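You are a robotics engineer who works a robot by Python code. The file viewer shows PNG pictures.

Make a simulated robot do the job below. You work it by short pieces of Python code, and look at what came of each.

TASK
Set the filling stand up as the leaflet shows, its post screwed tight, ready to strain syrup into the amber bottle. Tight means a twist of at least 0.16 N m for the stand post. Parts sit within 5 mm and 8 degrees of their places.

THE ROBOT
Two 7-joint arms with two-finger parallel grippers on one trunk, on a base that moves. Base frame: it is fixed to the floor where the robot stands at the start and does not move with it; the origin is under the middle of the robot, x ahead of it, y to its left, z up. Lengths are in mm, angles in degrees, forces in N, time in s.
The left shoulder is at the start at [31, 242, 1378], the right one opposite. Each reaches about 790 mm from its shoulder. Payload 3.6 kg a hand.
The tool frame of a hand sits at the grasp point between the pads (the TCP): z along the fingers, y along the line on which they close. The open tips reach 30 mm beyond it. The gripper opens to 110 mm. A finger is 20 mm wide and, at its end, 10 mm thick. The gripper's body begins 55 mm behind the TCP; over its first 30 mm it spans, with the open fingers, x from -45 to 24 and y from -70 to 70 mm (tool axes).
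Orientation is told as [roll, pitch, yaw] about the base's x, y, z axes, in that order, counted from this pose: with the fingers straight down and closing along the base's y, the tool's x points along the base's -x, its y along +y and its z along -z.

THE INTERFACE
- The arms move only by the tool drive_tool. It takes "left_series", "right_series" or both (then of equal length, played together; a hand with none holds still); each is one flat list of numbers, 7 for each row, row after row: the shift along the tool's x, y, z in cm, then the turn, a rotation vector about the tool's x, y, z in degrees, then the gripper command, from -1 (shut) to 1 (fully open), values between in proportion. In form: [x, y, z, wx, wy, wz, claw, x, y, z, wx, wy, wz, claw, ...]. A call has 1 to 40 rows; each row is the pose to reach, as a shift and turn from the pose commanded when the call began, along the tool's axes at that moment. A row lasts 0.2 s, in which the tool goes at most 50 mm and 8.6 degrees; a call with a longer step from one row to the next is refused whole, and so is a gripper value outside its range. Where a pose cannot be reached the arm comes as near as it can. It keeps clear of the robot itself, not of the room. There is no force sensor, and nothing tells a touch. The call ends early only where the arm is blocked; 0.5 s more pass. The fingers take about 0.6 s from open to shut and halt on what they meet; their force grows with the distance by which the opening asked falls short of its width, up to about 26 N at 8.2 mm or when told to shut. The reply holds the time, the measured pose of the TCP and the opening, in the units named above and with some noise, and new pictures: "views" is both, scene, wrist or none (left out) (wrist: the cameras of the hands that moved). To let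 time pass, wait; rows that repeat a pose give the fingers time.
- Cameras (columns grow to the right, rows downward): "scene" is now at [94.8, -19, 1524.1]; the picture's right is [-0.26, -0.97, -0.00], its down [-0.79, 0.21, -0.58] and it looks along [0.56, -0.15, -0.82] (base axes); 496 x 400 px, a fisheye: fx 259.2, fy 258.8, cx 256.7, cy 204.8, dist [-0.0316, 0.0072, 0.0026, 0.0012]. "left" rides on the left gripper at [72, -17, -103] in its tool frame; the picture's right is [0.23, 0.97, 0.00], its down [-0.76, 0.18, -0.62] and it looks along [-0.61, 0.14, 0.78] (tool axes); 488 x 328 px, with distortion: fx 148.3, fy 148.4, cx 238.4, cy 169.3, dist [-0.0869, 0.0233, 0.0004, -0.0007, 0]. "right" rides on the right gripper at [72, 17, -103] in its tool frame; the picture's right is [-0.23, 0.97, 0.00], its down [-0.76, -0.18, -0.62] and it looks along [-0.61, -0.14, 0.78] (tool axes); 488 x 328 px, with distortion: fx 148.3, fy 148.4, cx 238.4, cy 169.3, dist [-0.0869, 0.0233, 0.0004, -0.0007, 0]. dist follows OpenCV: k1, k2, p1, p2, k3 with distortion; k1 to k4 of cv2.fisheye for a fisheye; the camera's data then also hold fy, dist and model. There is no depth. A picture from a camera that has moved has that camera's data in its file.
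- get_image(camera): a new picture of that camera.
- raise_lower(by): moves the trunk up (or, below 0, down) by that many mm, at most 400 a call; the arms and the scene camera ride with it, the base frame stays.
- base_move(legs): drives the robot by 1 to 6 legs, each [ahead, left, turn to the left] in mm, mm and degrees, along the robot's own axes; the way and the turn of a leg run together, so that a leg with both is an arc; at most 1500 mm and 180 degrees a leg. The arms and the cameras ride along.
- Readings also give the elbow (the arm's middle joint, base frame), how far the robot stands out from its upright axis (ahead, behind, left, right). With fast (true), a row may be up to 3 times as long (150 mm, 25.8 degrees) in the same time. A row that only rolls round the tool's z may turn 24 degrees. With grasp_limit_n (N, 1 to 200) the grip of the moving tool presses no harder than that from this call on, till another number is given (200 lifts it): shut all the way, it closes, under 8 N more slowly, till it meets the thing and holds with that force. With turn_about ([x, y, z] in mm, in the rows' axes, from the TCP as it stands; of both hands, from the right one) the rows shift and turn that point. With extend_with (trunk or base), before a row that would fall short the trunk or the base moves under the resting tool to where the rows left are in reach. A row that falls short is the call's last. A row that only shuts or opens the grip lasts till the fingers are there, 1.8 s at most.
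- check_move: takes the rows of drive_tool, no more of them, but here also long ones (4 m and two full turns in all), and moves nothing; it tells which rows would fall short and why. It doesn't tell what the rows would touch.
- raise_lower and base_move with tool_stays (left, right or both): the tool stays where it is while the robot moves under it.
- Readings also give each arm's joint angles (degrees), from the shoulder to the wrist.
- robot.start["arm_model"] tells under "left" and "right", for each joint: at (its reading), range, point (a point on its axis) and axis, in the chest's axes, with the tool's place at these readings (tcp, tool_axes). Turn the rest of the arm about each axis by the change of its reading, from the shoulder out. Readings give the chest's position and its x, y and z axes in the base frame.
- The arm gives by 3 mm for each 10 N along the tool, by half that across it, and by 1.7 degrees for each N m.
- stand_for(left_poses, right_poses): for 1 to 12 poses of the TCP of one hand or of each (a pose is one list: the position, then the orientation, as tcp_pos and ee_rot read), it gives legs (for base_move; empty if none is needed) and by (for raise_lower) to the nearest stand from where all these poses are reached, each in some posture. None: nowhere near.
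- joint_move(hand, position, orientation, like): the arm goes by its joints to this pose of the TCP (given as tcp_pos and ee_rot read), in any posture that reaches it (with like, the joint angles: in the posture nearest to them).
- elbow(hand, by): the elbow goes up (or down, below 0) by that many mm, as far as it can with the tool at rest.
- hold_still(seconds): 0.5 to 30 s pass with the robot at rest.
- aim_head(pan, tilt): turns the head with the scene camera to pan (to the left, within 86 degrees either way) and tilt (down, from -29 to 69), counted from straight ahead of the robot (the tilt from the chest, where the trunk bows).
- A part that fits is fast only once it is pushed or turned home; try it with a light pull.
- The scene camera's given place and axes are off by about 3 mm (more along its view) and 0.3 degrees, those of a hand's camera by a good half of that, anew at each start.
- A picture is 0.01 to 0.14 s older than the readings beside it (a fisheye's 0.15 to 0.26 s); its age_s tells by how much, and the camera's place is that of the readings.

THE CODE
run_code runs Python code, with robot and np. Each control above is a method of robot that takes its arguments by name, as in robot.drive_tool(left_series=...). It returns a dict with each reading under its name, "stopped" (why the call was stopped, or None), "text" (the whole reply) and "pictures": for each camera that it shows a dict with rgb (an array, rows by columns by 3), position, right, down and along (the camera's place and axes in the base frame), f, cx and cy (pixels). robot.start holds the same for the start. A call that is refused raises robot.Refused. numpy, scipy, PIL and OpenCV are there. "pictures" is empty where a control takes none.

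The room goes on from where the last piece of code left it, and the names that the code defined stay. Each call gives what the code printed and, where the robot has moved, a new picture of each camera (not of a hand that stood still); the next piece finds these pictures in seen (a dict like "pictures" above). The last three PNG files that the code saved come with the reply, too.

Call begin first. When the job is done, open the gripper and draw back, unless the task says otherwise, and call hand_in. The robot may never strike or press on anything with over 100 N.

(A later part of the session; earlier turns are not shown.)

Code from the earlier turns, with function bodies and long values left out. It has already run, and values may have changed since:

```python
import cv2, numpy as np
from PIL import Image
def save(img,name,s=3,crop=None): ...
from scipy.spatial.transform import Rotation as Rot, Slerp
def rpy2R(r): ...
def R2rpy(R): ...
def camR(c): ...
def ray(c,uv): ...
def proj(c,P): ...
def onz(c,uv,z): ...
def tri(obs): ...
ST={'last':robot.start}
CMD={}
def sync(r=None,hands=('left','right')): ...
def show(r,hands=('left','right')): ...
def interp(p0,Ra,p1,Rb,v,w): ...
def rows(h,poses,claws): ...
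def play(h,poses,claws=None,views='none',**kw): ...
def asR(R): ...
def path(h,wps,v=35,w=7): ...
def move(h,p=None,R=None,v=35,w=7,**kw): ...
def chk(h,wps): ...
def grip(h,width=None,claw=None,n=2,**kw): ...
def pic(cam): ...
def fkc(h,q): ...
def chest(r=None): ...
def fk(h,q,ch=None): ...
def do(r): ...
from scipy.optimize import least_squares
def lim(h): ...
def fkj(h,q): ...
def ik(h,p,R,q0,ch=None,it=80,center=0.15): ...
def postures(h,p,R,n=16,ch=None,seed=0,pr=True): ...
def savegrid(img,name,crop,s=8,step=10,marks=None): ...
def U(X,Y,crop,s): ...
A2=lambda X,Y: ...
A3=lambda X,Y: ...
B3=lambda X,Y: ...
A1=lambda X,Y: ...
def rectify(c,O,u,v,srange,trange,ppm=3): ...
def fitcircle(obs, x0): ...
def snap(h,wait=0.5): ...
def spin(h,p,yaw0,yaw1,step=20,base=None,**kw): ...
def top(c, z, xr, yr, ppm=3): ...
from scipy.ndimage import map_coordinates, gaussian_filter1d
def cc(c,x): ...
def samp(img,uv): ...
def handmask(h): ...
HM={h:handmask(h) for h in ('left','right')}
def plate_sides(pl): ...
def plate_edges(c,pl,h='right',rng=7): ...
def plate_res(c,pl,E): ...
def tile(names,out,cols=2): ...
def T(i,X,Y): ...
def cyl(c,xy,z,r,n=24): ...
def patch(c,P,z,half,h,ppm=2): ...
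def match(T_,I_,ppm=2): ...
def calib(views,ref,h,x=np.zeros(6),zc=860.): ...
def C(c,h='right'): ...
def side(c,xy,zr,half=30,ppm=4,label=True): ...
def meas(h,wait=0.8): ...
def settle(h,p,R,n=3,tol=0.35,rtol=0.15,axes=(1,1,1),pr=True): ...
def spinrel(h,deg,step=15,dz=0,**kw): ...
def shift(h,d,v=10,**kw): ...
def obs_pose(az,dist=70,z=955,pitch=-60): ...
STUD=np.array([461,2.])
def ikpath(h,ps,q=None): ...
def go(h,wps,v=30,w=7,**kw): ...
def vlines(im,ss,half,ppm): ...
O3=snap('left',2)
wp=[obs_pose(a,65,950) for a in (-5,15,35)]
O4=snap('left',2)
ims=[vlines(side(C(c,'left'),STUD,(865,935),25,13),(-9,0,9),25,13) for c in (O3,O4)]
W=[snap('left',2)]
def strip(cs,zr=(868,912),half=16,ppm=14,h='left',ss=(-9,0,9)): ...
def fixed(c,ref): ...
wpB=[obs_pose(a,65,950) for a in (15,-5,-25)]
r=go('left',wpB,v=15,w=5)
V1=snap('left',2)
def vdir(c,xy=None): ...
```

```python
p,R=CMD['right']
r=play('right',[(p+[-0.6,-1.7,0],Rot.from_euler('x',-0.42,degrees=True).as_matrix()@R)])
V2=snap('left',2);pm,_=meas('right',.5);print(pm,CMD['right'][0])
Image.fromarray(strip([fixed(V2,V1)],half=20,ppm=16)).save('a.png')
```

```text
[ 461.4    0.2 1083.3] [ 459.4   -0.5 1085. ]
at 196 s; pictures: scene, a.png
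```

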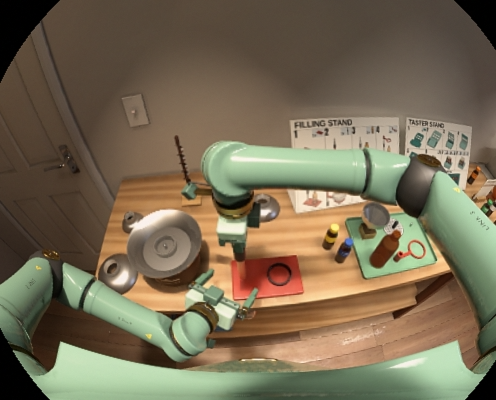

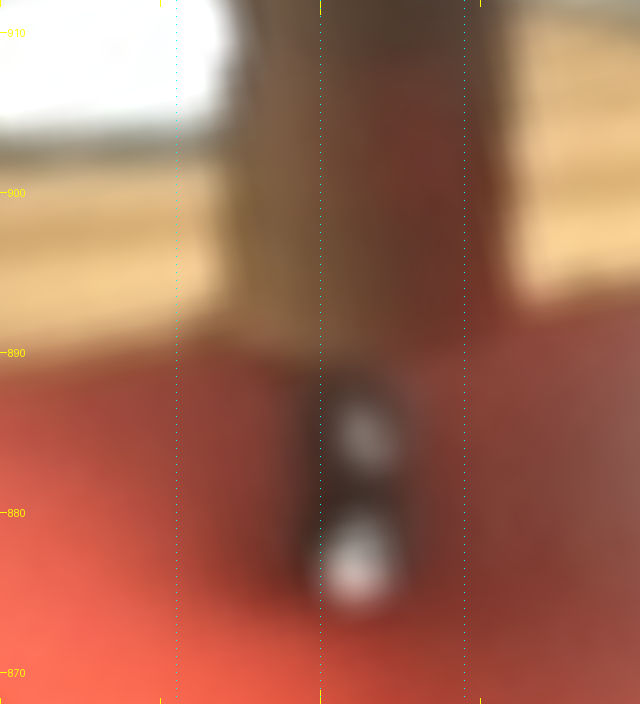

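```python
r=shift('right',(0.2,0.5,0))
r=go('left',[obs_pose(-15,60,932,-75)],v=10,w=4);show(r,('left',))
V=[snap('left',2)];print(V[0]['position'])
for i in range(3):
    r=shift('right',(0,0,-3),v=1.5);V.append(snap('left',1.5));print(CMD['right'][0],ST['last']['right_tcp_pos'],ST['last']['right_ee_rot'])
Image.fromarray(strip([fixed(c,V[0]) for c in V],zr=(866,905),half=14,ppm=14)).save('a.png')
```

```text
left [402.7, 18.1, 933.3] [-0.4, -74.7, -14.7] w 110.1 q [36.7, 25.7, -113.0, 98.9, -23.6, -95.5, 142.7] el [259.4, 312.7, 1131.9]
t 197.8 stopped None
[282.3  32.  889.7]
[ 459.6    0.  1082. ] [460.0, 0.6, 1081.7] [-0.1, -0.5, -93.8]
[ 459.6    0.  1079. ] [458.2, 1.3, 1079.4] [0.3, -0.6, -93.8]
[ 459.6    0.  1076. ] [458.7, 0.7, 1075.6] [0.3, -0.6, -93.8]
at 207 s; pictures: scene, right, left, a.png
```

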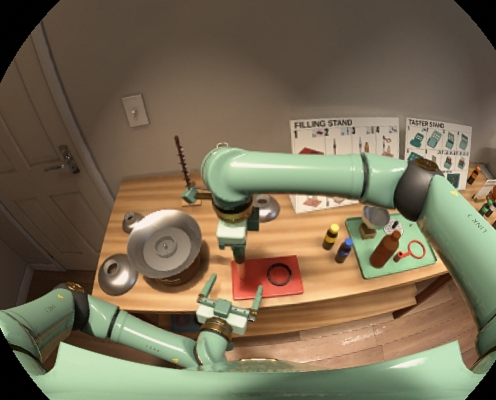

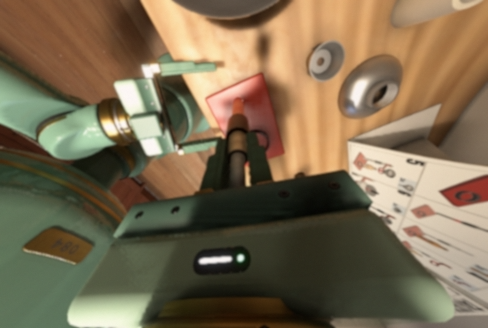

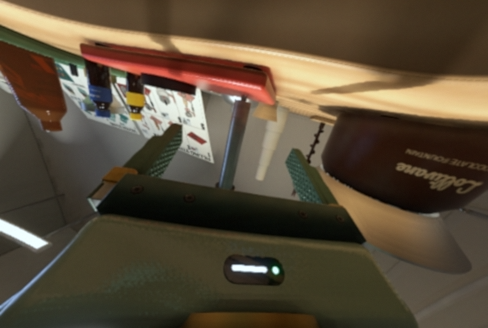

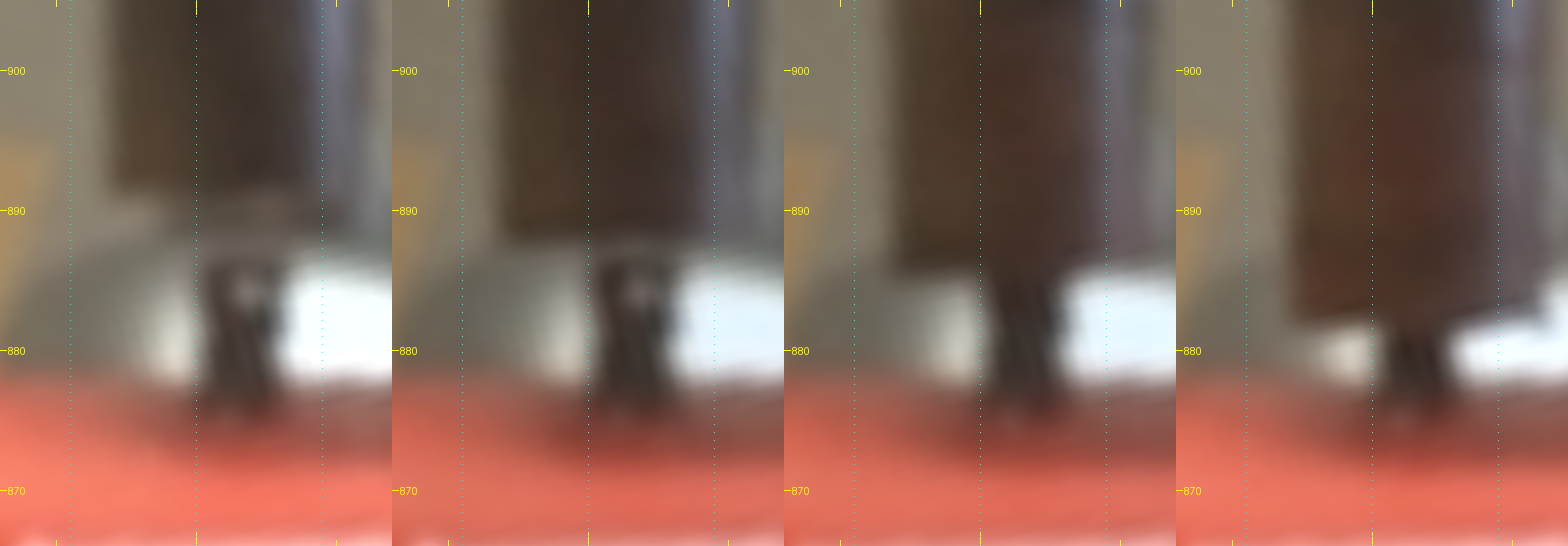

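```python
VR=V[0];V=[V[-1]]
for i in range(3):
    r=shift('right',(0,0,-1.5),v=1);V.append(snap('left',1.5));print(CMD['right'][0],ST['last']['right_tcp_pos'],ST['last']['right_ee_rot'],ST['last']['right_width'])
Image.fromarray(strip([fixed(c,VR) for c in V],zr=(866,905),half=14,ppm=14)).save('a.png')
```

```text
[ 459.6    0.  1074.5] [461.1, 0.1, 1073.4] [0.1, -0.6, -93.8] 18.3
[ 459.6    0.  1073. ] [461.2, 0.1, 1073.4] [0.1, -0.6, -93.8] 18.3
[ 459.6    0.  1071.5] [461.1, 0.1, 1073.4] [0.1, -0.6, -93.8] 18.3
at 213 s; pictures: scene, a.png
```

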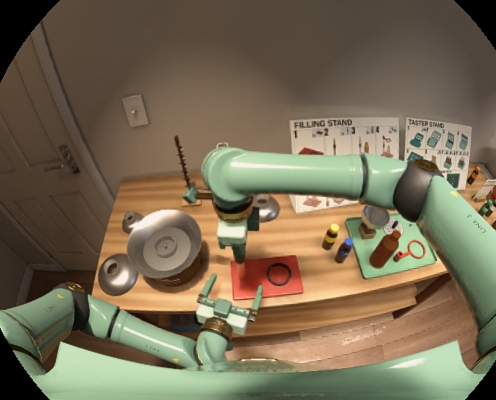

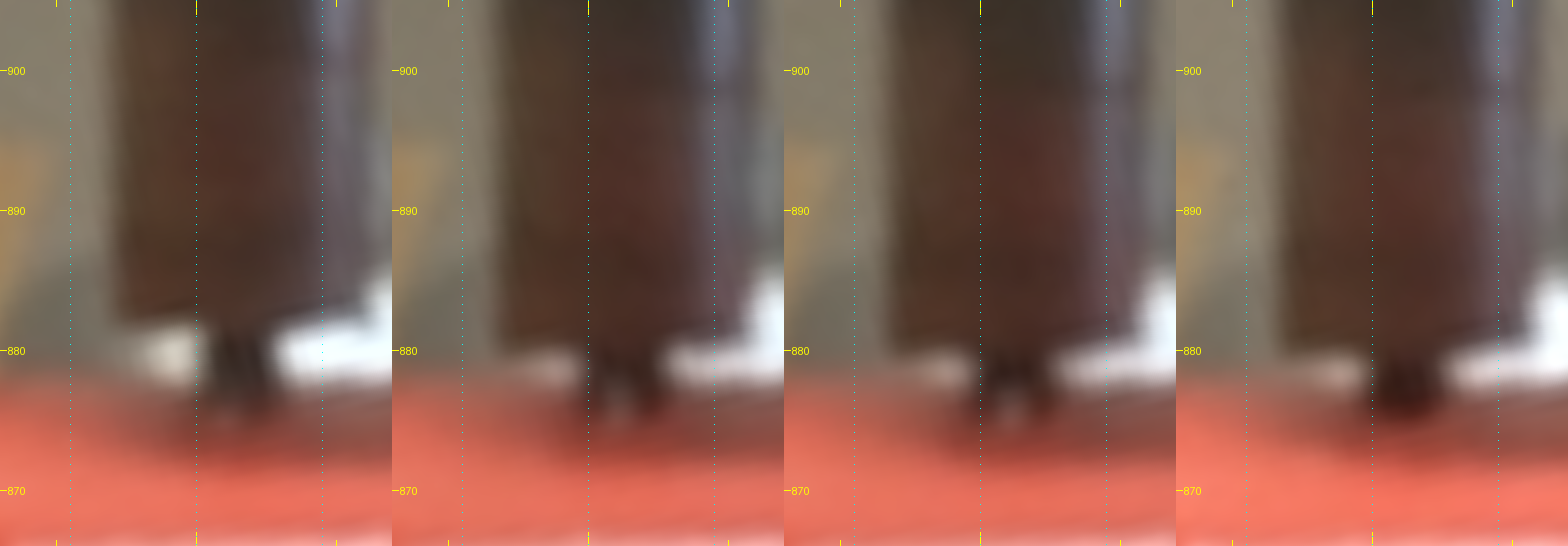

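```python
def spinw(h,deg,step=8,dz=0,**kw):
    p,R=CMD[h];n=int(np.ceil(abs(deg)/step))
    return play(h,[(p+[0,0,dz*i/n],Rot.from_euler('z',deg*i/n,degrees=True).as_matrix()@R) for i in range(1,n+1)],**kw)
def platepose(c):
    im=top(c,875,(385,545),(-180,50),2).astype(float)
    m=((im[...,1]/(im[...,0]+1))<0.5)&(im[...,0]>70)
    m=cv2.morphologyEx(m.astype(np.uint8),cv2.MORPH_OPEN,np.ones((5,5),np.uint8))
    pts=np.argwhere(m)[:,::-1].astype(np.float32);(u,v),(a,b),an=cv2.minAreaRect(pts)
    return np.round([545-v/2,50-u/2,max(a,b)/2,min(a,b)/2,-((an+45)%90-45)],1)
def rep():
    l=ST['last'];print('cmd',CMD['right'][0],np.round(R2rpy(CMD['right'][1]),1),'meas',l['right_tcp_pos'],l['right_ee_rot'],'w',l['right_width'],'q7',l['right_joint angles'][6],'plate',platepose(pic('scene')))
r=shift('right',(0,0,0.7));V=[snap('left',1)];rep()
SC0=pic('scene')
for i in range(3):
    r=spinw('right',-95,dz=-0.35);V.append(snap('left',1));rep()
Image.fromarray(strip([fixed(c,VR) for c in V],zr=(866,905),half=14,ppm=14)).save('a.png')
```

```text
cmd [ 459.6    0.  1072.2] [  0.   -0.4 -94. ] meas [461.1, -0.0, 1073.4] [0.1, -0.6, -93.8] w 18.3 q7 -148.9 plate [464.2 -66.4 189.3 121.5   5.8]
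cmd [ 459.6     0.   1071.85] [  0.   -0.4 171. ] meas [459.2, 1.6, 1073.1] [-0.2, -0.5, 171.0] w 18.3 q7 -57.7 plate [464.2 -66.4 188.7 121.9   6. ]
cmd [ 459.6    0.  1071.5] [ 0.  -0.4 76. ] meas [460.7, 2.4, 1072.6] [0.0, -0.6, 76.0] w 18.3 q7 33.4 plate [464.  -66.6 188.3 122.    5.4]
cmd [ 459.6     0.   1071.15] [  0.   -0.4 -19. ] meas [461.3, -0.4, 1072.8] [0.1, -0.4, -19.0] w 18.3 q7 121.0 plate [464.5 -66.3 189.  122.6   5.7]
at 226 s; pictures: scene, right, a.png
```

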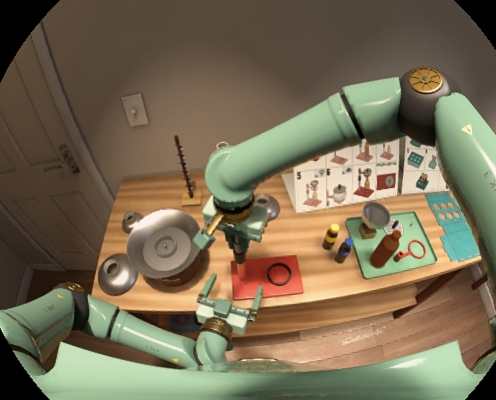

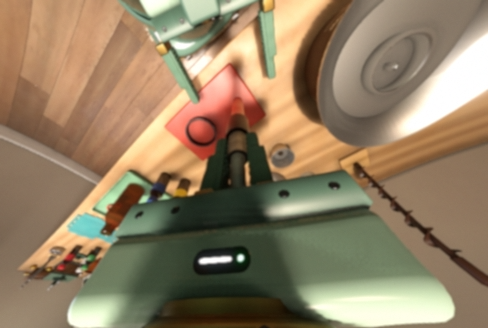

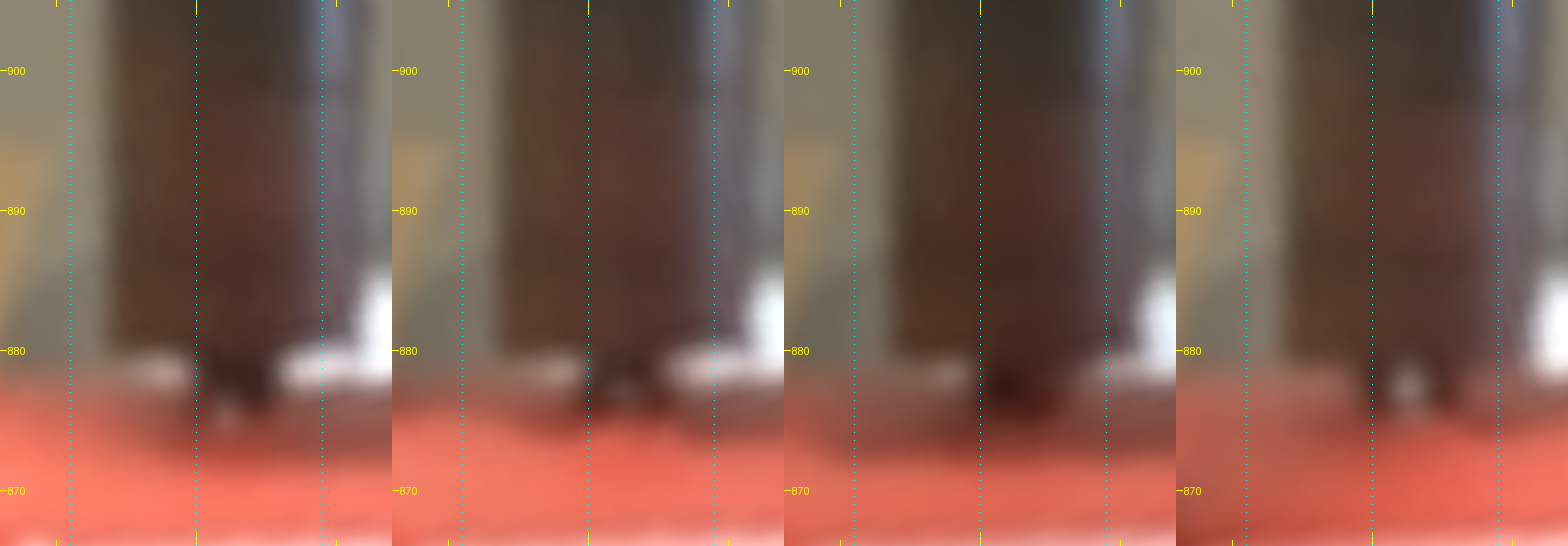

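```python
r=shift('right',(0,0,1.3));
grip('right',40,n=4);robot.hold_still(seconds=.5)
r=shift('left',(0,0,-11),v=5)
VR=snap('left',1.5);V=[VR];print(VR['position'])
r=spinw('right',296);show(r,('right',))
Ga=snap('right',1)
savegrid(Ga['rgb'],'b.png',(200,90,275,195),7,5)
def regrip(h,w,n1=5,n2=200):
    grip(h,w,n=2);grip(h,claw=-1,n=1,grasp_limit_n=n1);robot.hold_still(seconds=.8);r=grip(h,claw=-1,n=3,grasp_limit_n=n2);return r
regrip('right',26)
r=shift('right',(0,0,-0.8))
for i in range(3):
    r=spinw('right',-98,dz=-0.35);V.append(snap('left',1));rep()
Image.fromarray(strip([fixed(c,VR) for c in V],zr=(866,905),half=14,ppm=14)).save('a.png')
```

```text
[284.5  32.4 879.2]
right [459.1, 0.1, 1072.0] [-0.1, -0.6, -82.8] w 40.1 q [74.9, 5.0, -91.3, 88.2, 106.7, -105.8, -159.7] el [402.5, -280.3, 1287.2]
t 237.9 stopped None
cmd [ 459.6    0.  1071.3] [  0.   -0.4 179. ] meas [460.9, 1.7, 1072.6] [0.0, -0.5, 179.0] w 18.5 q7 -65.4 plate [464.5 -66.8 189.  121.9   5.8]
cmd [ 459.6     0.   1070.95] [ 0.  -0.4 81. ] meas [461.0, 1.1, 1072.0] [-0.1, -0.5, 81.1] w 18.5 q7 28.5 plate [464.3 -66.5 188.8 121.9   5.8]
cmd [ 459.6    0.  1070.6] [  0.   -0.4 -17. ] meas [460.8, 0.5, 1071.9] [0.1, -0.8, -17.1] w 18.5 q7 120.4 plate [469.4 -66.1 188.4 132.5   5.6]
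at 254 s; pictures: scene, left, b.png, a.png
```

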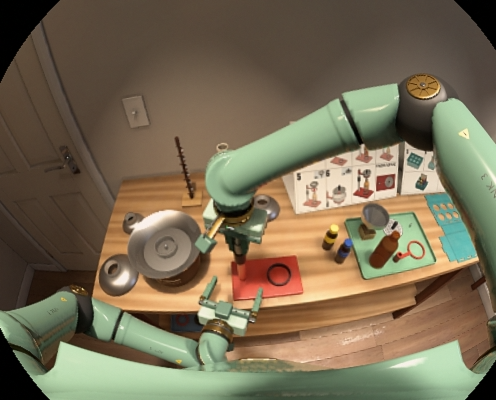

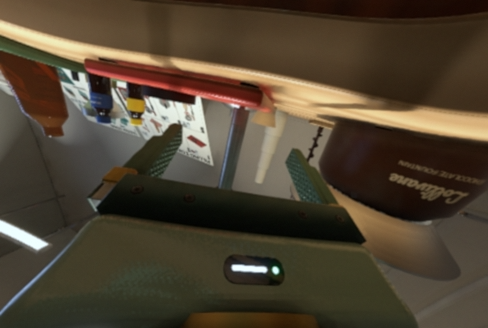

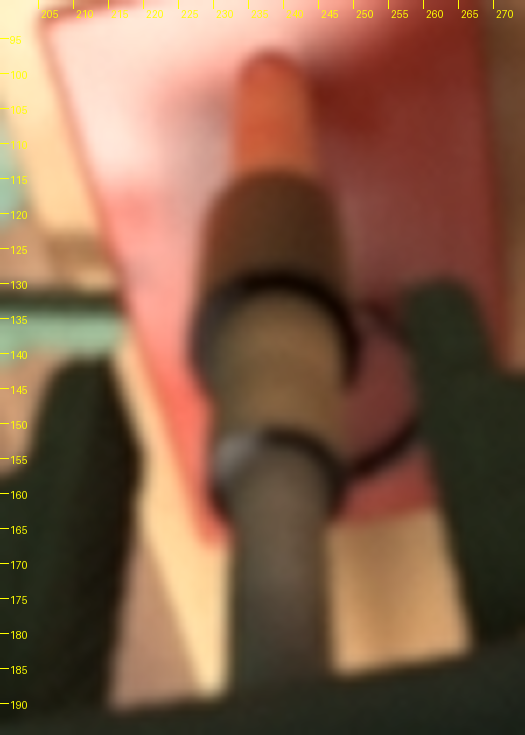

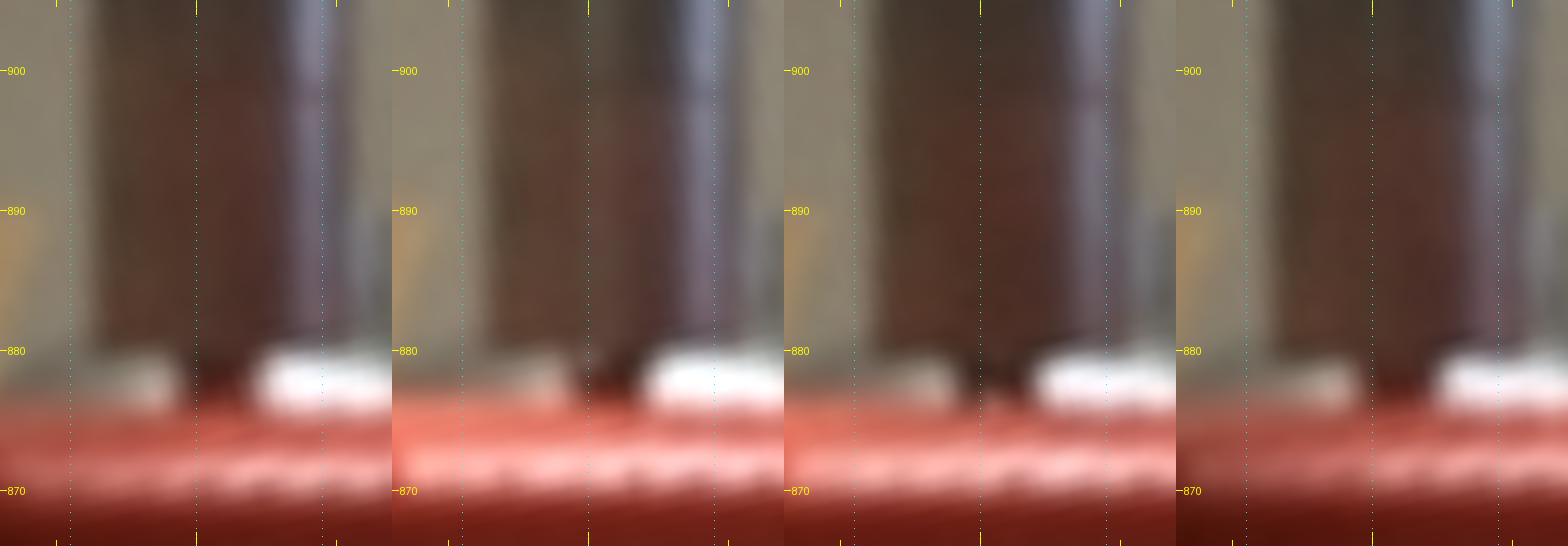

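```python
def gap(c,ref=None):
    im=side(fixed(c,ref or VR),STUD,(868,890),14,10,label=False).astype(float)
    pr=im[:,190:235,1:].mean((1,2));z=890-np.arange(len(pr))/10
    g=gaussian_filter1d(pr,3,order=1);i=np.argmax(g[:130]);j=np.argmin(g[i:i+70])+i
    return round(z[i],2),round(z[j],2),round(z[i]-z[j],2),round(pr[i:j].max())
print([gap(c) for c in V])
V=[snap('left',.5)]
for d in (2,2,-4):
    r=shift('right',(0,0,d),v=1);V.append(snap('left',1));rep()
print([gap(c) for c in V])
Image.fromarray(strip([fixed(c,VR) for c in V],zr=(866,905),half=14,ppm=14)).save('a.png')
```

```text
[(np.float64(879.6), np.float64(875.8), np.float64(3.8), 239), (np.float64(879.6), np.float64(876.1), np.float64(3.5), 249), (np.float64(879.4), np.float64(876.1), np.float64(3.3), 245), (np.float64(879.2), np.float64(875.9), np.float64(3.3), 223)]
cmd [ 459.6    0.  1072.6] [  0.   -0.4 -17. ] meas [460.8, 0.5, 1071.9] [0.1, -0.8, -17.1] w 18.5 q7 120.4 plate [469.2 -66.  188.1 134.2   5.7]
cmd [ 459.6    0.  1074.6] [  0.   -0.4 -17. ] meas [460.9, 0.5, 1071.9] [0.1, -0.7, -17.1] w 18.5 q7 120.4 plate [469.5 -65.9 188.4 132.    5.9]
cmd [ 459.6    0.  1070.6] [  0.   -0.4 -17. ] meas [460.8, 0.6, 1071.9] [0.1, -0.8, -17.1] w 18.5 q7 120.3 plate [469.9 -66.  188.5 132.9   5.8]
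[(np.float64(879.2), np.float64(875.9), np.float64(3.3), 218), (np.float64(879.2), np.float64(875.9), np.float64(3.3), 233), (np.float64(879.2), np.float64(876.1), np.float64(3.1), 225), (np.float64(879.1), np.float64(876.0), np.float64(3.1), 220)]
at 260 s; pictures: scene, a.png
```

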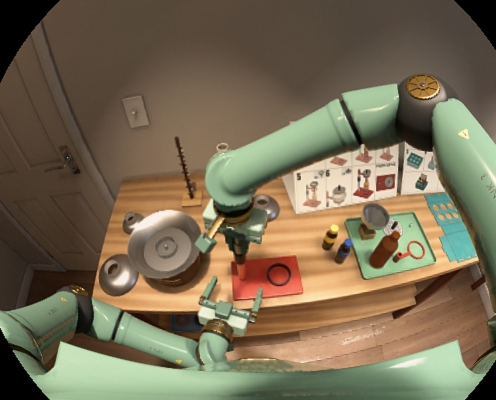

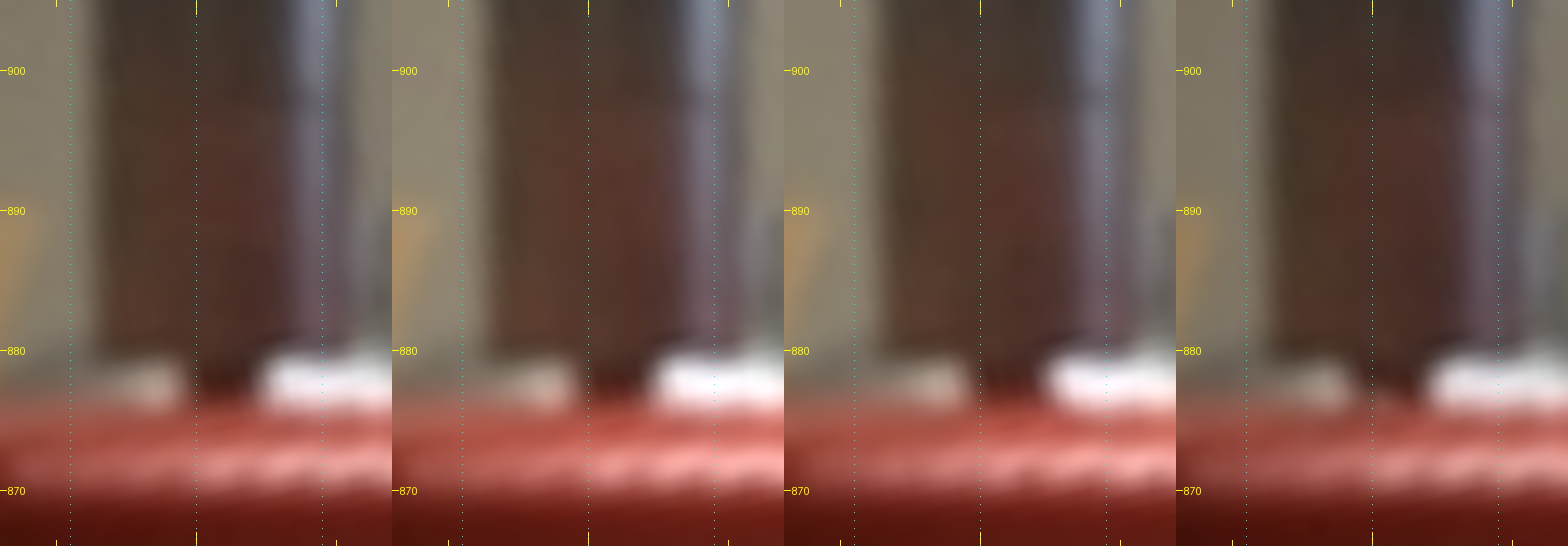

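```python
def ringpos(c=None):
    c=c or pic('scene')
    im=top(c,880,(425,520),(-150,-55),3).astype(float)
    w=np.clip(110-im[...,0],0,None);ii,jj=np.indices(w.shape)
    return np.round([520-(w*ii).sum()/w.sum()/3,-55-(w*jj).sum()/w.sum()/3],1)
RP0=ringpos();print(RP0,ringpos(SC0))
def rep():
    l=ST['last'];rp=ringpos();g=gap(pic('left'))
    print('cmd z',round(CMD['right'][0][2],1),'yaw',np.round(R2rpy(CMD['right'][1])[2],2),'meas',l['right_tcp_pos'],l['right_ee_rot'],'w',l['right_width'],'q7',l['right_joint angles'][6],'ring',rp-RP0,'gap',[float(v) for v in g]);return rp
def rewind(dz=0):
    grip('right',40,n=4);robot.hold_still(seconds=.5)
    y=R2rpy(CMD['right'][1])[2];y=y if y>-60 else y+360
    spinw('right',276-y,dz=dz);robot.hold_still(seconds=.5)
    regrip('right',26)
def stroke(n=6,deg=49,dz=-0.17):
    for i in range(n):
        spinw('right',-deg,dz=dz);meas('right',.6);rp=rep()
        if np.linalg.norm(rp-RP0)>2.5: print('plate moved');return False
    return True
r=shift('right',(0,0,1.2))
rewind(-0.5);ok=stroke()
V=[snap('left',.5)]
if ok:
    rewind();ok=stroke();V.append(snap('left',.5))
Image.fromarray(strip([fixed(c,VR) for c in V],zr=(866,905),half=14,ppm=14)).save('a.png')
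```

```text
[485.7 -97.1] [489.4 -98. ]
cmd z 1071.1 yaw -133.0 meas [461.5, 1.8, 1071.1] [0.1, -0.5, -133.4] w 18.6 q7 -111.5 ring [3.5 0.5] gap [879.2, 876.1, 3.1, 223.0]
plate moved
at 277 s; pictures: scene, right, a.png
```

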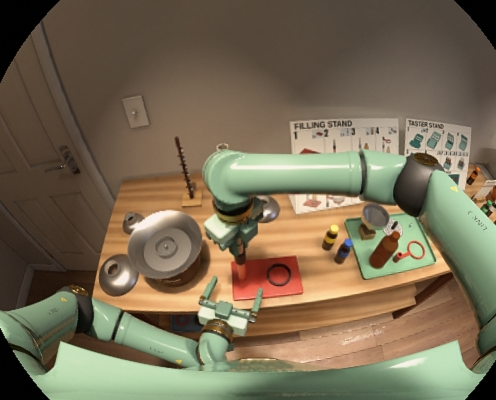

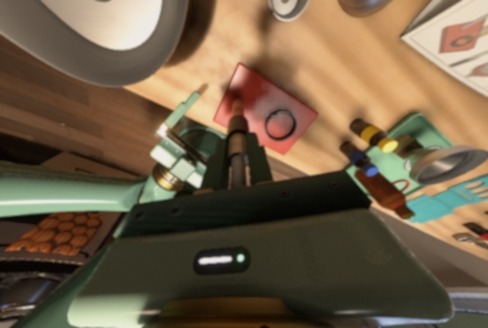

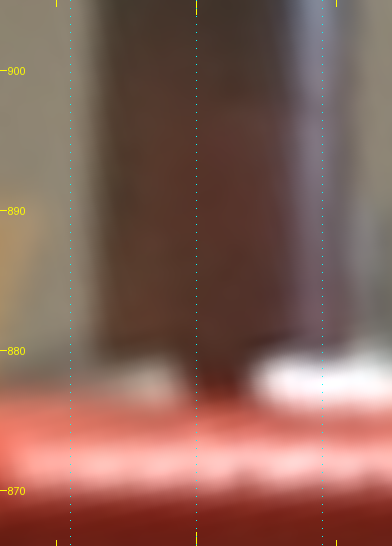

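```python
def pedge(c=None):
    c=fixed(c or pic('scene'),SC0)
    im=top(c,870,(380,450),(-150,-20),2).astype(float);f=im[...,1]/(im[...,0]+1)
    xs=[];ys=[]
    for j in range(10,250,12):
        pr=gaussian_filter1d(f[:,j-5:j+6].mean(1),1.5);lo=np.percentile(pr[:40],50)
        g=np.gradient(pr);i=np.argmax(g[15:-5])+15;w=np.clip(g[i-6:i+7],0,None) if i+7<=len(g) else None
        if w is None: continue
        xs.append(450-(i+(w*np.arange(-6,7)).sum()/w.sum())/2);ys.append(-20-j/2)
    a,b=np.polyfit(ys,xs,1)
    return np.round([-np.degrees(np.arctan(a)),a*-140+b],2)
print(pedge(SC0),pedge(),pedge())
RP0=pedge(SC0)
def ringpos(c=None): return pedge(c)
ok=stroke(5)
V=[snap('left',.5)]
if ok:
    rewind();ok=stroke();V.append(snap('left',.5))
Image.fromarray(strip([fixed(c,VR) for c in V],zr=(866,905),half=14,ppm=14)).save('a.png')
```

```text
[ -1.3  413.55] [  3.83 414.42] [  3.58 414.32]
cmd z 1071.0 yaw 178.0 meas [460.7, 1.4, 1069.5] [0.0, -0.6, 177.6] w 18.6 q7 -64.5 ring [5.13 0.95] gap [878.9, 876.0, 2.9, 219.0]
plate moved
at 280 s; pictures: scene, right, a.png
```

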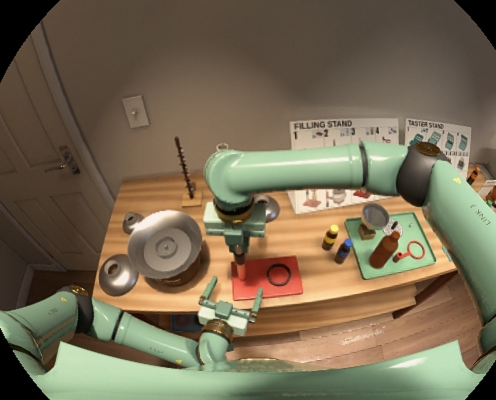

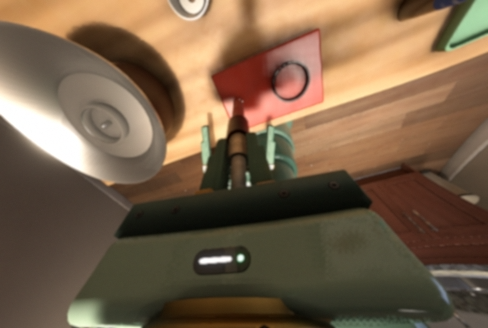

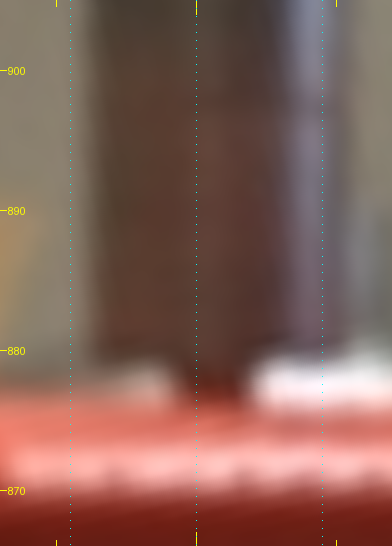

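```python
c=pic('scene')
Image.fromarray(np.hstack([top(fixed(k,SC0),870,(370,560),(-190,60),3) for k in (SC0,c)])).save('a.png')
def pedge(c=None):
    c=fixed(c or pic('scene'),SC0)
    im=top(c,870,(370,450),(-155,-20),2).astype(float);f=im[...,1]/(im[...,0]+1)
    xs=[];ys=[]
    for j in range(100,255,10):
        pr=gaussian_filter1d(f[:,j-5:j+6].mean(1),1.5)
        g=np.gradient(pr);i=np.argmax(g[15:-8])+15;w=np.clip(g[i-6:i+7],0,None)
        xs.append(450-(i+(w*np.arange(-6,7)).sum()/w.sum())/2);ys.append(-20-j/2)
    a,b=np.polyfit(ys,xs,1)
    return np.round([-np.degrees(np.arctan(a)),a*-110+b],2)
print(pedge(SC0),pedge(c),pedge())
```

```text
[  1.18 414.11] [  1.53 415.05] [  1.56 415.07]
at 280 s; pictures: a.png
```

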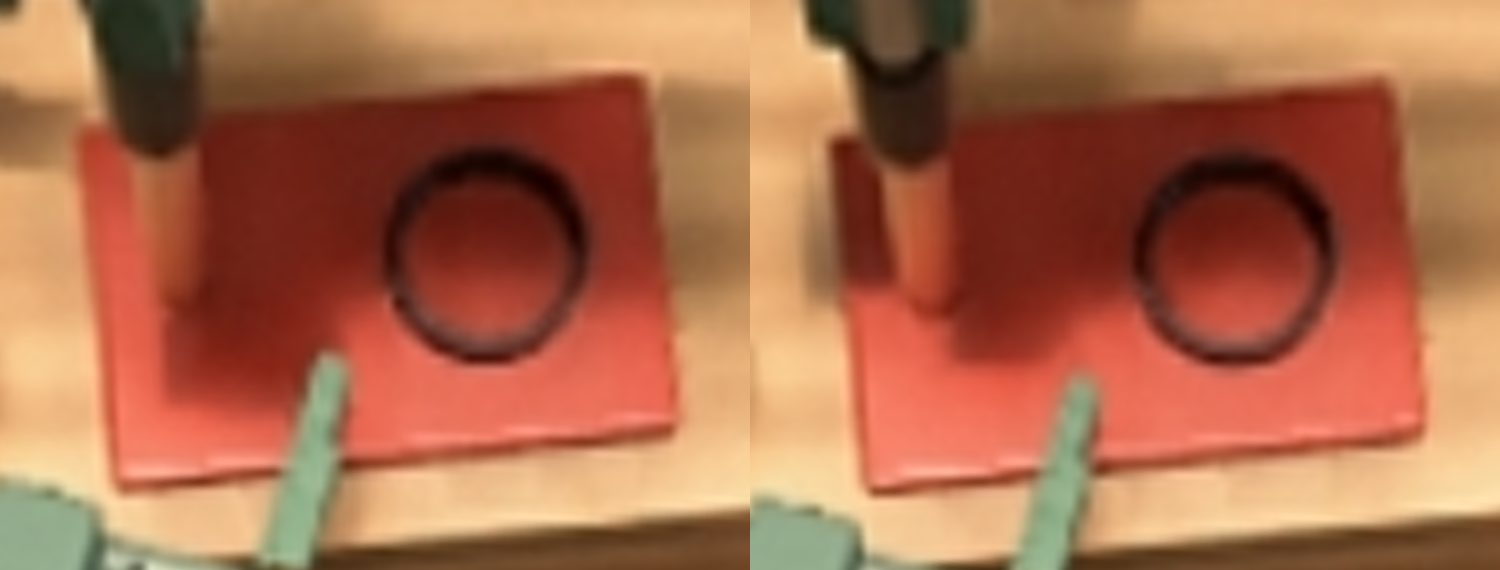

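```python
RP0=pedge()
ok=stroke(4)
V=[snap('left',.5)]
if ok:
    rewind();ok=stroke();V.append(snap('left',.5))
Image.fromarray(strip([fixed(c,VR) for c in V],zr=(866,905),half=14,ppm=14)).save('a.png')
```

```text
cmd z 1070.8 yaw 129.0 meas [460.3, -0.2, 1070.8] [0.0, -0.5, 128.6] w 18.6 q7 -17.4 ring [ 1.45 -2.14] gap [878.8, 875.9, 2.9, 217.0]
plate moved
at 283 s; pictures: scene, right, a.png
```

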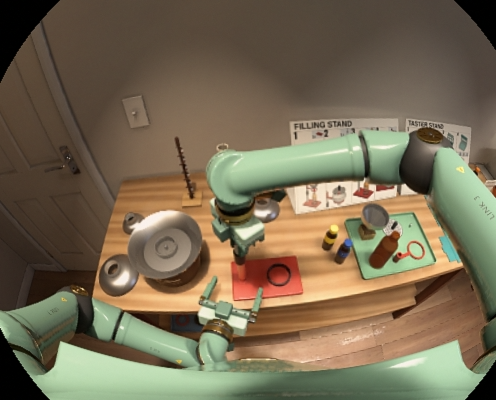

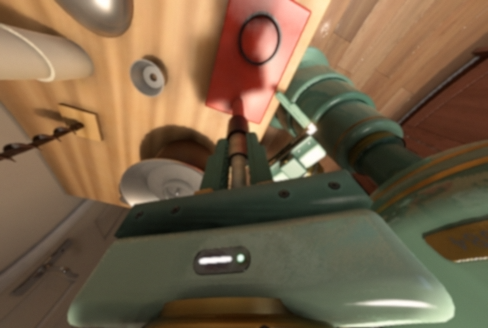

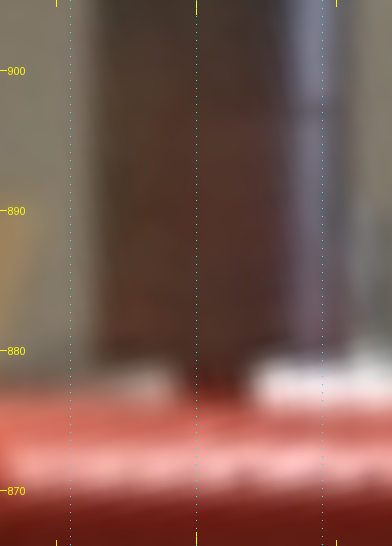

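```python
def chroma(im): im=im.astype(np.float32);return (im[...,0]-im[...,1])/(im[...,0]+im[...,1]+10)
TP=chroma(top(SC0,870,(402,540),(-172,-138),2))
def ringpos(c=None):
    c=fixed(c or pic('scene'),SC0)
    d,s=match(TP,chroma(top(c,870,(402-25,540+25),(-172-12,-138+12),2)))
    return np.round(-d,1) if d is not None else np.array([99,99.])
RP0=np.zeros(2);print(ringpos(SC0),ringpos(c),ringpos(),ringpos())
def stroke(n=6,deg=49,dz=-0.17):
    for i in range(n):
        spinw('right',-deg,dz=dz);meas('right',.6);rp=rep()
        if np.linalg.norm(rp-RP0)>4: print('plate moved');return False
    return True
ok=stroke(3)
V=[snap('left',.5)]
if ok:
    rewind();ok=stroke();V.append(snap('left',.5))
Image.fromarray(strip([fixed(c,VR) for c in V],zr=(866,905),half=14,ppm=14)).save('a.png')
```

```text
[-0. -0.] [-1.7  0.7] [-1.8  0.8] [-1.8  0.8]
cmd z 1070.6 yaw 80.0 meas [459.5, 0.1, 1069.8] [-0.1, -0.5, 79.9] w 18.6 q7 29.8 ring [-1.7  0.9] gap [878.6, 875.9, 2.7, 228.0]
cmd z 1070.5 yaw 31.0 meas [458.1, 0.7, 1070.1] [-0.1, -0.6, 31.0] w 18.6 q7 76.4 ring [0.1 0. ] gap [878.5, 875.9, 2.6, 212.0]
cmd z 1070.3 yaw -18.0 meas [459.7, 1.4, 1069.1] [-0.1, -0.7, -18.0] w 18.6 q7 121.5 ring [ 0.4 -0.1] gap [878.2, 875.6, 2.6, 211.0]
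cmd z 1070.1 yaw -133.0 meas [460.0, 0.7, 1068.8] [-0.1, -0.6, -133.1] w 18.6 q7 -111.5 ring [-0.8  0.2] gap [878.3, 875.8, 2.5, 184.0]
cmd z 1069.9 yaw 178.0 meas [460.0, 0.6, 1068.6] [0.1, -0.5, 177.8] w 18.6 q7 -64.3 ring [-0.9  0.1] gap [878.3, 875.8, 2.5, 176.0]
cmd z 1069.8 yaw 129.0 meas [460.0, 0.5, 1068.5] [-0.2, -0.5, 128.7] w 18.6 q7 -16.9 ring [-0.8  0.1] gap [878.0, 871.1, 6.9, 203.0]
cmd z 1069.6 yaw 80.0 meas [460.0, 0.6, 1068.3] [0.0, -0.7, 80.0] w 18.6 q7 29.8 ring [-1.4  0.8] gap [877.7, 870.8, 6.9, 200.0]
cmd z 1069.4 yaw 31.0 meas [459.9, 0.8, 1068.2] [0.0, -0.6, 31.3] w 18.6 q7 76.3 ring [-0.7  0.3] gap [877.6, 870.7, 6.9, 190.0]
cmd z 1069.3 yaw -18.0 meas [459.9, 1.0, 1068.1] [-0.1, -0.7, -18.3] w 18.6 q7 122.3 ring [-0.6  0.5] gap [877.5, 870.6, 6.9, 179.0]
at 318 s; pictures: scene, right, a.png
```

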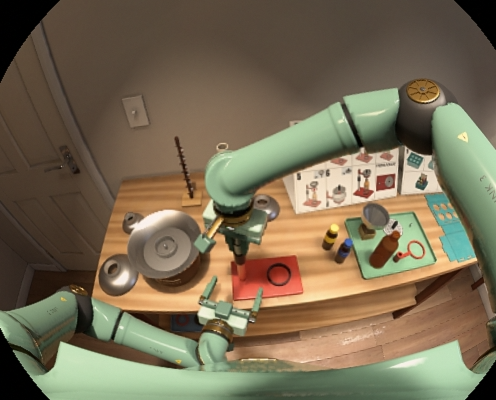

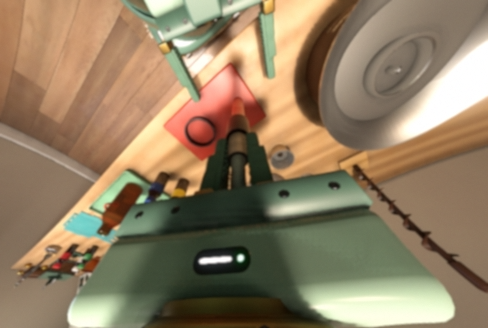

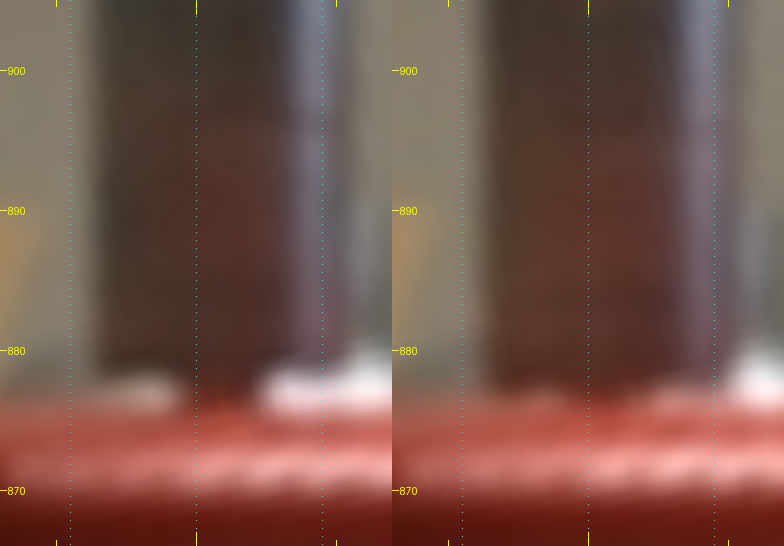

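```python
def gapI(c):
    im=side(fixed(c,VR),STUD,(868,890),14,10,label=False).astype(float)
    return round(im[95:145,190:225,2].mean(),1)
def rep():
    l=ST['last'];rp=ringpos();y=R2rpy(CMD['right'][1])[2]
    print('cmd z',round(CMD['right'][0][2],1),'yaw',round(y,1),'lag',round((l['right_ee_rot'][2]-y+180)%360-180,2),'meas',l['right_tcp_pos'],l['right_ee_rot'][:2],'w',l['right_width'],'q7',l['right_joint angles'][6],'plate',rp,'gapI',gapI(pic('left')));return rp
rep()
r=shift('right',(0,0,0.5))
rewind();meas('right');rep()
ok=stroke(12,24,-0.06)
V=[V[-1],snap('left',.5)]
Image.fromarray(strip([fixed(c,VR) for c in V],zr=(866,905),half=14,ppm=14)).save('a.png')
```

```text
cmd z 1069.3 yaw -18.0 lag -0.3 meas [459.8, 1.0, 1068.1] [-0.2, -0.7] w 18.6 q7 122.4 plate [-0.6  0.5] gapI 79.5
cmd z 1069.8 yaw -84.0 lag 0.0 meas [459.4, 1.4, 1068.8] [0.0, -0.5] w 18.5 q7 -159.0 plate [-1.6  0.5] gapI 84.0
cmd z 1069.7 yaw -108.0 lag -0.2 meas [459.7, 1.3, 1068.7] [-0.1, -0.4] w 18.5 q7 -135.9 plate [-1.5  0.5] gapI 71.0
cmd z 1069.6 yaw -132.0 lag -0.1 meas [459.9, 1.2, 1068.6] [0.0, -0.5] w 18.5 q7 -112.7 plate [-1.6  0.5] gapI 59.5
cmd z 1069.6 yaw -156.0 lag -0.1 meas [461.2, 1.7, 1068.7] [0.0, -0.6] w 18.5 q7 -89.7 plate [-1.6  0.4] gapI 60.9
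cmd z 1069.5 yaw -180.0 lag -0.1 meas [461.2, 1.4, 1068.6] [0.0, -0.5] w 18.5 q7 -66.5 plate [-1.5  0.8] gapI 66.4
cmd z 1069.5 yaw 156.0 lag -0.2 meas [461.0, 0.5, 1069.2] [0.0, -0.6] w 18.5 q7 -43.4 plate [-1.5  0.6] gapI 56.0
cmd z 1069.4 yaw 132.0 lag -0.1 meas [460.7, 0.2, 1069.1] [-0.1, -0.5] w 18.5 q7 -20.1 plate [-1.4  0.6] gapI 68.5
cmd z 1069.3 yaw 108.0 lag 0.1 meas [461.1, -0.3, 1068.4] [0.0, -0.5] w 18.5 q7 3.1 plate [-1.4  0.6] gapI 71.6
cmd z 1069.3 yaw 84.0 lag -0.2 meas [460.8, -0.3, 1068.3] [-0.1, -0.5] w 18.5 q7 26.2 plate [-1.9  1.2] gapI 56.0
cmd z 1069.2 yaw 60.0 lag -0.3 meas [459.9, -0.2, 1068.2] [0.0, -0.4] w 18.5 q7 49.4 plate [-1.6  1. ] gapI 60.3
cmd z 1069.2 yaw 36.0 lag -0.0 meas [459.7, 0.0, 1068.1] [-0.1, -0.5] w 18.5 q7 72.1 plate [-1.6  1. ] gapI 54.8
cmd z 1069.1 yaw 12.0 lag 0.2 meas [458.6, 0.6, 1067.8] [0.0, -0.5] w 18.8 q7 94.7 plate [-1.5  0.8] gapI 66.2
cmd z 1069.0 yaw -12.0 lag 0.2 meas [459.1, 0.9, 1067.7] [0.0, -0.4] w 18.5 q7 116.2 plate [-0.7  0.4] gapI 65.3
at 351 s; pictures: scene, right, a.png
```

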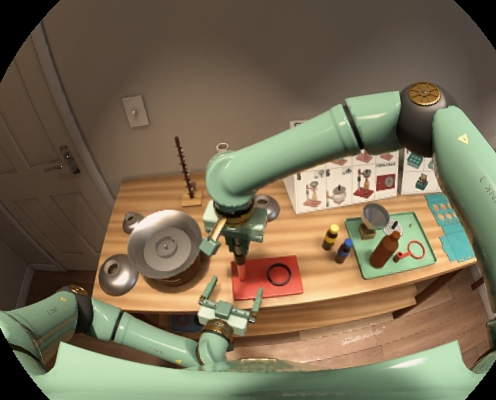

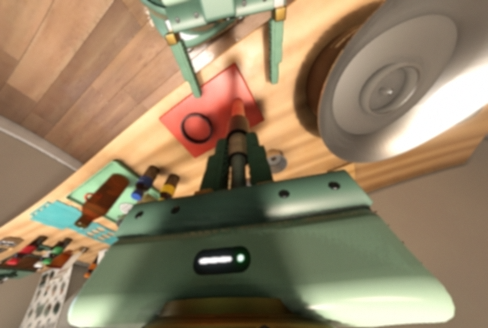

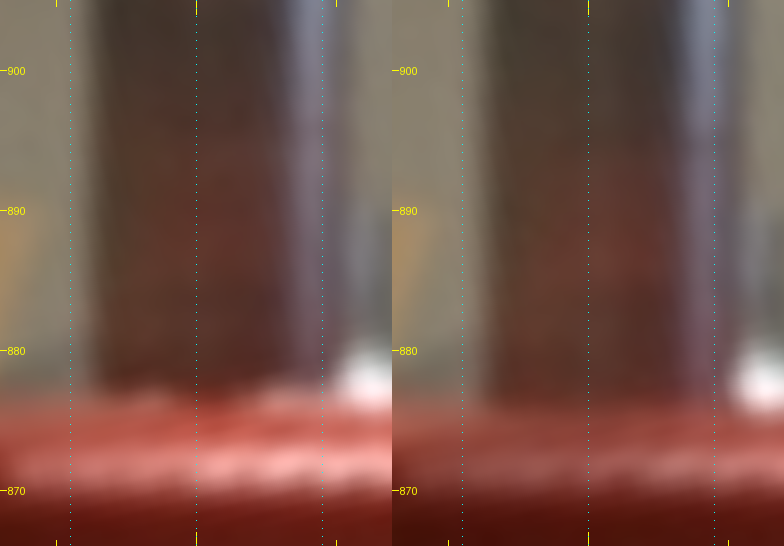

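```python
def avgpic(h,n=4):
    cs=[]
    for i in range(n):
        r=robot.hold_still(seconds=.5);cs.append((pic(h),r))
    c=dict(cs[-1][0]);c['rgb']=np.mean([k[0]['rgb'] for k in cs],0).astype(np.float32)
    c['yaw']=np.mean([k[1][h+'_ee_rot'][2] for k in cs]);c['q']=np.mean([k[1][h+'_joint angles'] for k in cs],0);c['w']=r[h+'_width'];ST['last']=r
    return c
def imgrot(a,b):
    ga=cv2.cvtColor(a['rgb'].astype(np.uint8),cv2.COLOR_RGB2GRAY);gb=cv2.cvtColor(b['rgb'].astype(np.uint8),cv2.COLOR_RGB2GRAY)
    m=(1-cv2.dilate(HM['right'],np.ones((15,15),np.uint8)));m[85:200,195:285]=0;m[:6]=0;m[:,:6]=0;m[:,-6:]=0
    p=cv2.goodFeaturesToTrack(ga,200,0.02,7,mask=m*255)
    q,st,_=cv2.calcOpticalFlowPyrLK(ga,gb,p,None,winSize=(13,13),maxLevel=1)
    p=p[st[:,0]==1,0];q=q[st[:,0]==1,0]
    da=ray(a,p);db=ray(a,q)
    s=least_squares(lambda v:(Rot.from_rotvec(np.radians(v)).apply(db)-da).ravel()*150,np.zeros(3),loss='cauchy',f_scale=.1)
    return s.x
def springback():
    A=avgpic('right');grip('right',40,n=4);B=avgpic('right')
    print('w',A['w'],'yaw',A['yaw'],B['yaw'],'dq',B['q']-A['q'],'image rot',np.round(imgrot(A,B),3))
    return A,B
A,B=springback()
```

```text
w 18.5 yaw -11.8 -12.2 dq [ 0.  -0.1 -0.1 -0.1  0.1  0.1  0.4] image rot [ 0.04 -0.02 -0.5 ]
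at 356 s; pictures: scene, right
```

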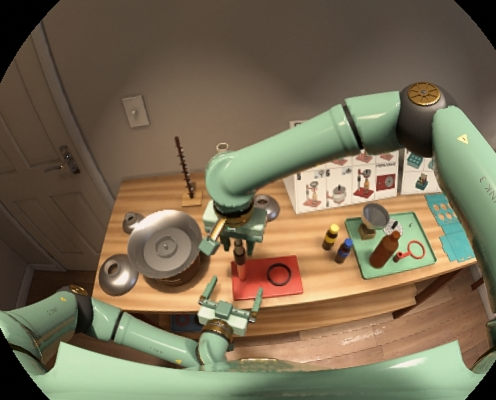

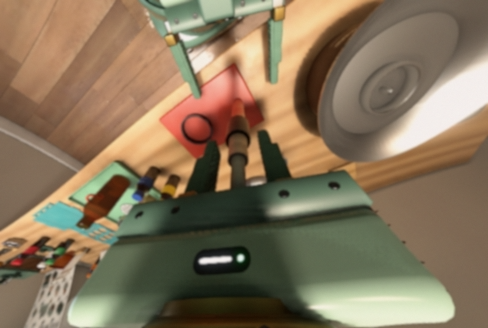

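```python
spinw('right',72);robot.hold_still(seconds=.5)
regrip('right',26);Z=avgpic('right');print('start lag',Z['yaw']-R2rpy(CMD['right'][1])[2]);rep()
ok=stroke(5,6,0)
A,B=springback()
rep()
```

```text
start lag -1.0658141036401503e-13
cmd z 1069.0 yaw 60.0 lag -0.0 meas [459.4, -0.4, 1066.9] [-0.2, -0.5] w 18.6 q7 49.5 plate [-0.9  0.4] gapI 55.4
cmd z 1069.0 yaw 54.0 lag 0.5 meas [459.5, -0.3, 1066.8] [-0.2, -0.4] w 18.2 q7 54.5 plate [-0.9  0.3] gapI 59.9
cmd z 1069.0 yaw 48.0 lag 0.4 meas [461.1, 1.3, 1067.3] [-0.1, -0.4] w 18.4 q7 60.4 plate [-0.9  0.3] gapI 55.8
cmd z 1069.0 yaw 42.0 lag 0.3 meas [461.0, 1.2, 1067.2] [-0.1, -0.4] w 18.6 q7 65.8 plate [-0.1  0.1] gapI 57.1
cmd z 1069.0 yaw 36.0 lag 0.4 meas [460.6, 0.9, 1067.1] [0.1, -0.4] w 18.7 q7 71.5 plate [-0.1  0.1] gapI 57.8
cmd z 1069.0 yaw 30.0 lag 0.3 meas [461.1, 1.3, 1067.1] [0.0, -0.5] w 18.5 q7 77.2 plate [-0.2  0.2] gapI 65.4
w 18.5 yaw 30.3 29.7 dq [ 0.1  0.  -0.1  0.3  0.   0.2  0.7] image rot [ 0.02  0.09 -0.53]
cmd z 1069.0 yaw 30.0 lag -0.3 meas [459.5, 0.8, 1068.9] [-0.1, -0.3] w 40.7 q7 77.9 plate [-0.1  0. ] gapI 54.7
at 376 s; pictures: scene, right
```

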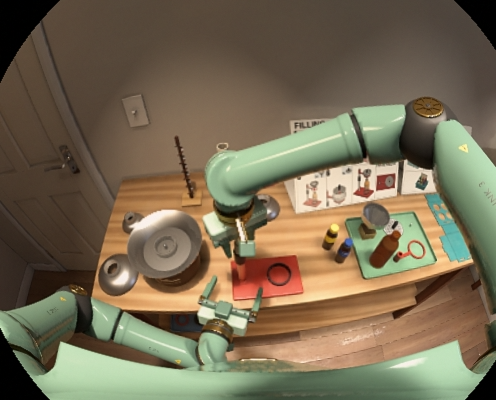

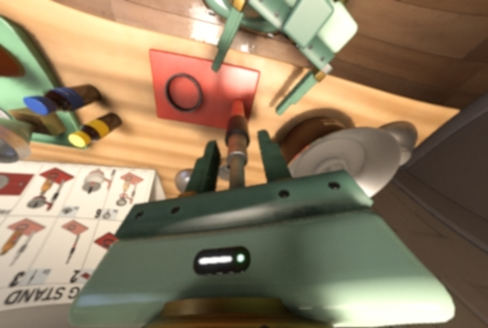

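```python
grip('right',60,n=2)
r=shift('right',(0,0,110),v=20)
r=go('left',[((345,40,950),(0,-60,-15)),((330,80,965),(0,-45,-20))],v=20);show(r,('left',))
BOT=np.array([504.,-410.])
r=go('right',[((470,-100,1180),(0,0,90))])
grip('right',110,n=3)
SV=[]
r=go('right',[((472,-100,1150),(0,0,95))]);SV.append(snap('right',1.5))
r=go('right',[((500,-300,1150),(0,0,90)),((*BOT,1090),(0,0,90))]);BV=[snap('right',1.5)]
for y in (0,180,265):
    y0=R2rpy(CMD['right'][1])[2];y0=y0 if y0>-60 else y0+360
    r=spinrel('right',y-y0);BV.append(snap('right',1.5));show(r,('right',))
ims=[side(C(c),BOT,(850,1040),45,4) for c in BV]
Image.fromarray(np.hstack(ims)).save('a.png')
ims=[top(C(c),1013,(460,550),(-455,-365),4) for c in BV]
Image.fromarray(np.hstack(ims)).save('b.png')
```

```text
left [328.0, 81.2, 965.9] [-0.1, -45.0, -20.0] w 110.1 q [42.6, 43.8, -113.6, 129.7, 4.0, -90.2, 120.6] el [253.8, 398.1, 1190.4]
t 380.1 stopped None
right [504.0, -408.7, 1087.3] [-0.2, 0.0, -0.3] w 109.8 q [89.1, 63.1, -106.0, 98.7, 110.7, -85.7, 61.8] el [264.6, -550.1, 1369.8]
t 391.8 stopped None
right [505.4, -410.4, 1088.7] [0.2, -0.1, -179.9] w 109.8 q [79.0, 64.0, -92.1, 98.9, 110.0, -92.9, -116.4] el [261.2, -553.0, 1346.3]
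t 396.1 stopped None
right [504.5, -409.2, 1087.8] [-0.1, 0.0, -98.4] w 109.8 q [28.0, 34.9, -9.3, 99.0, 113.9, -162.9, -173.7] el [243.2, -454.6, 1161.8]
t 400.0 stopped None
at 402 s; pictures: scene, right, left, a.png, b.png
```

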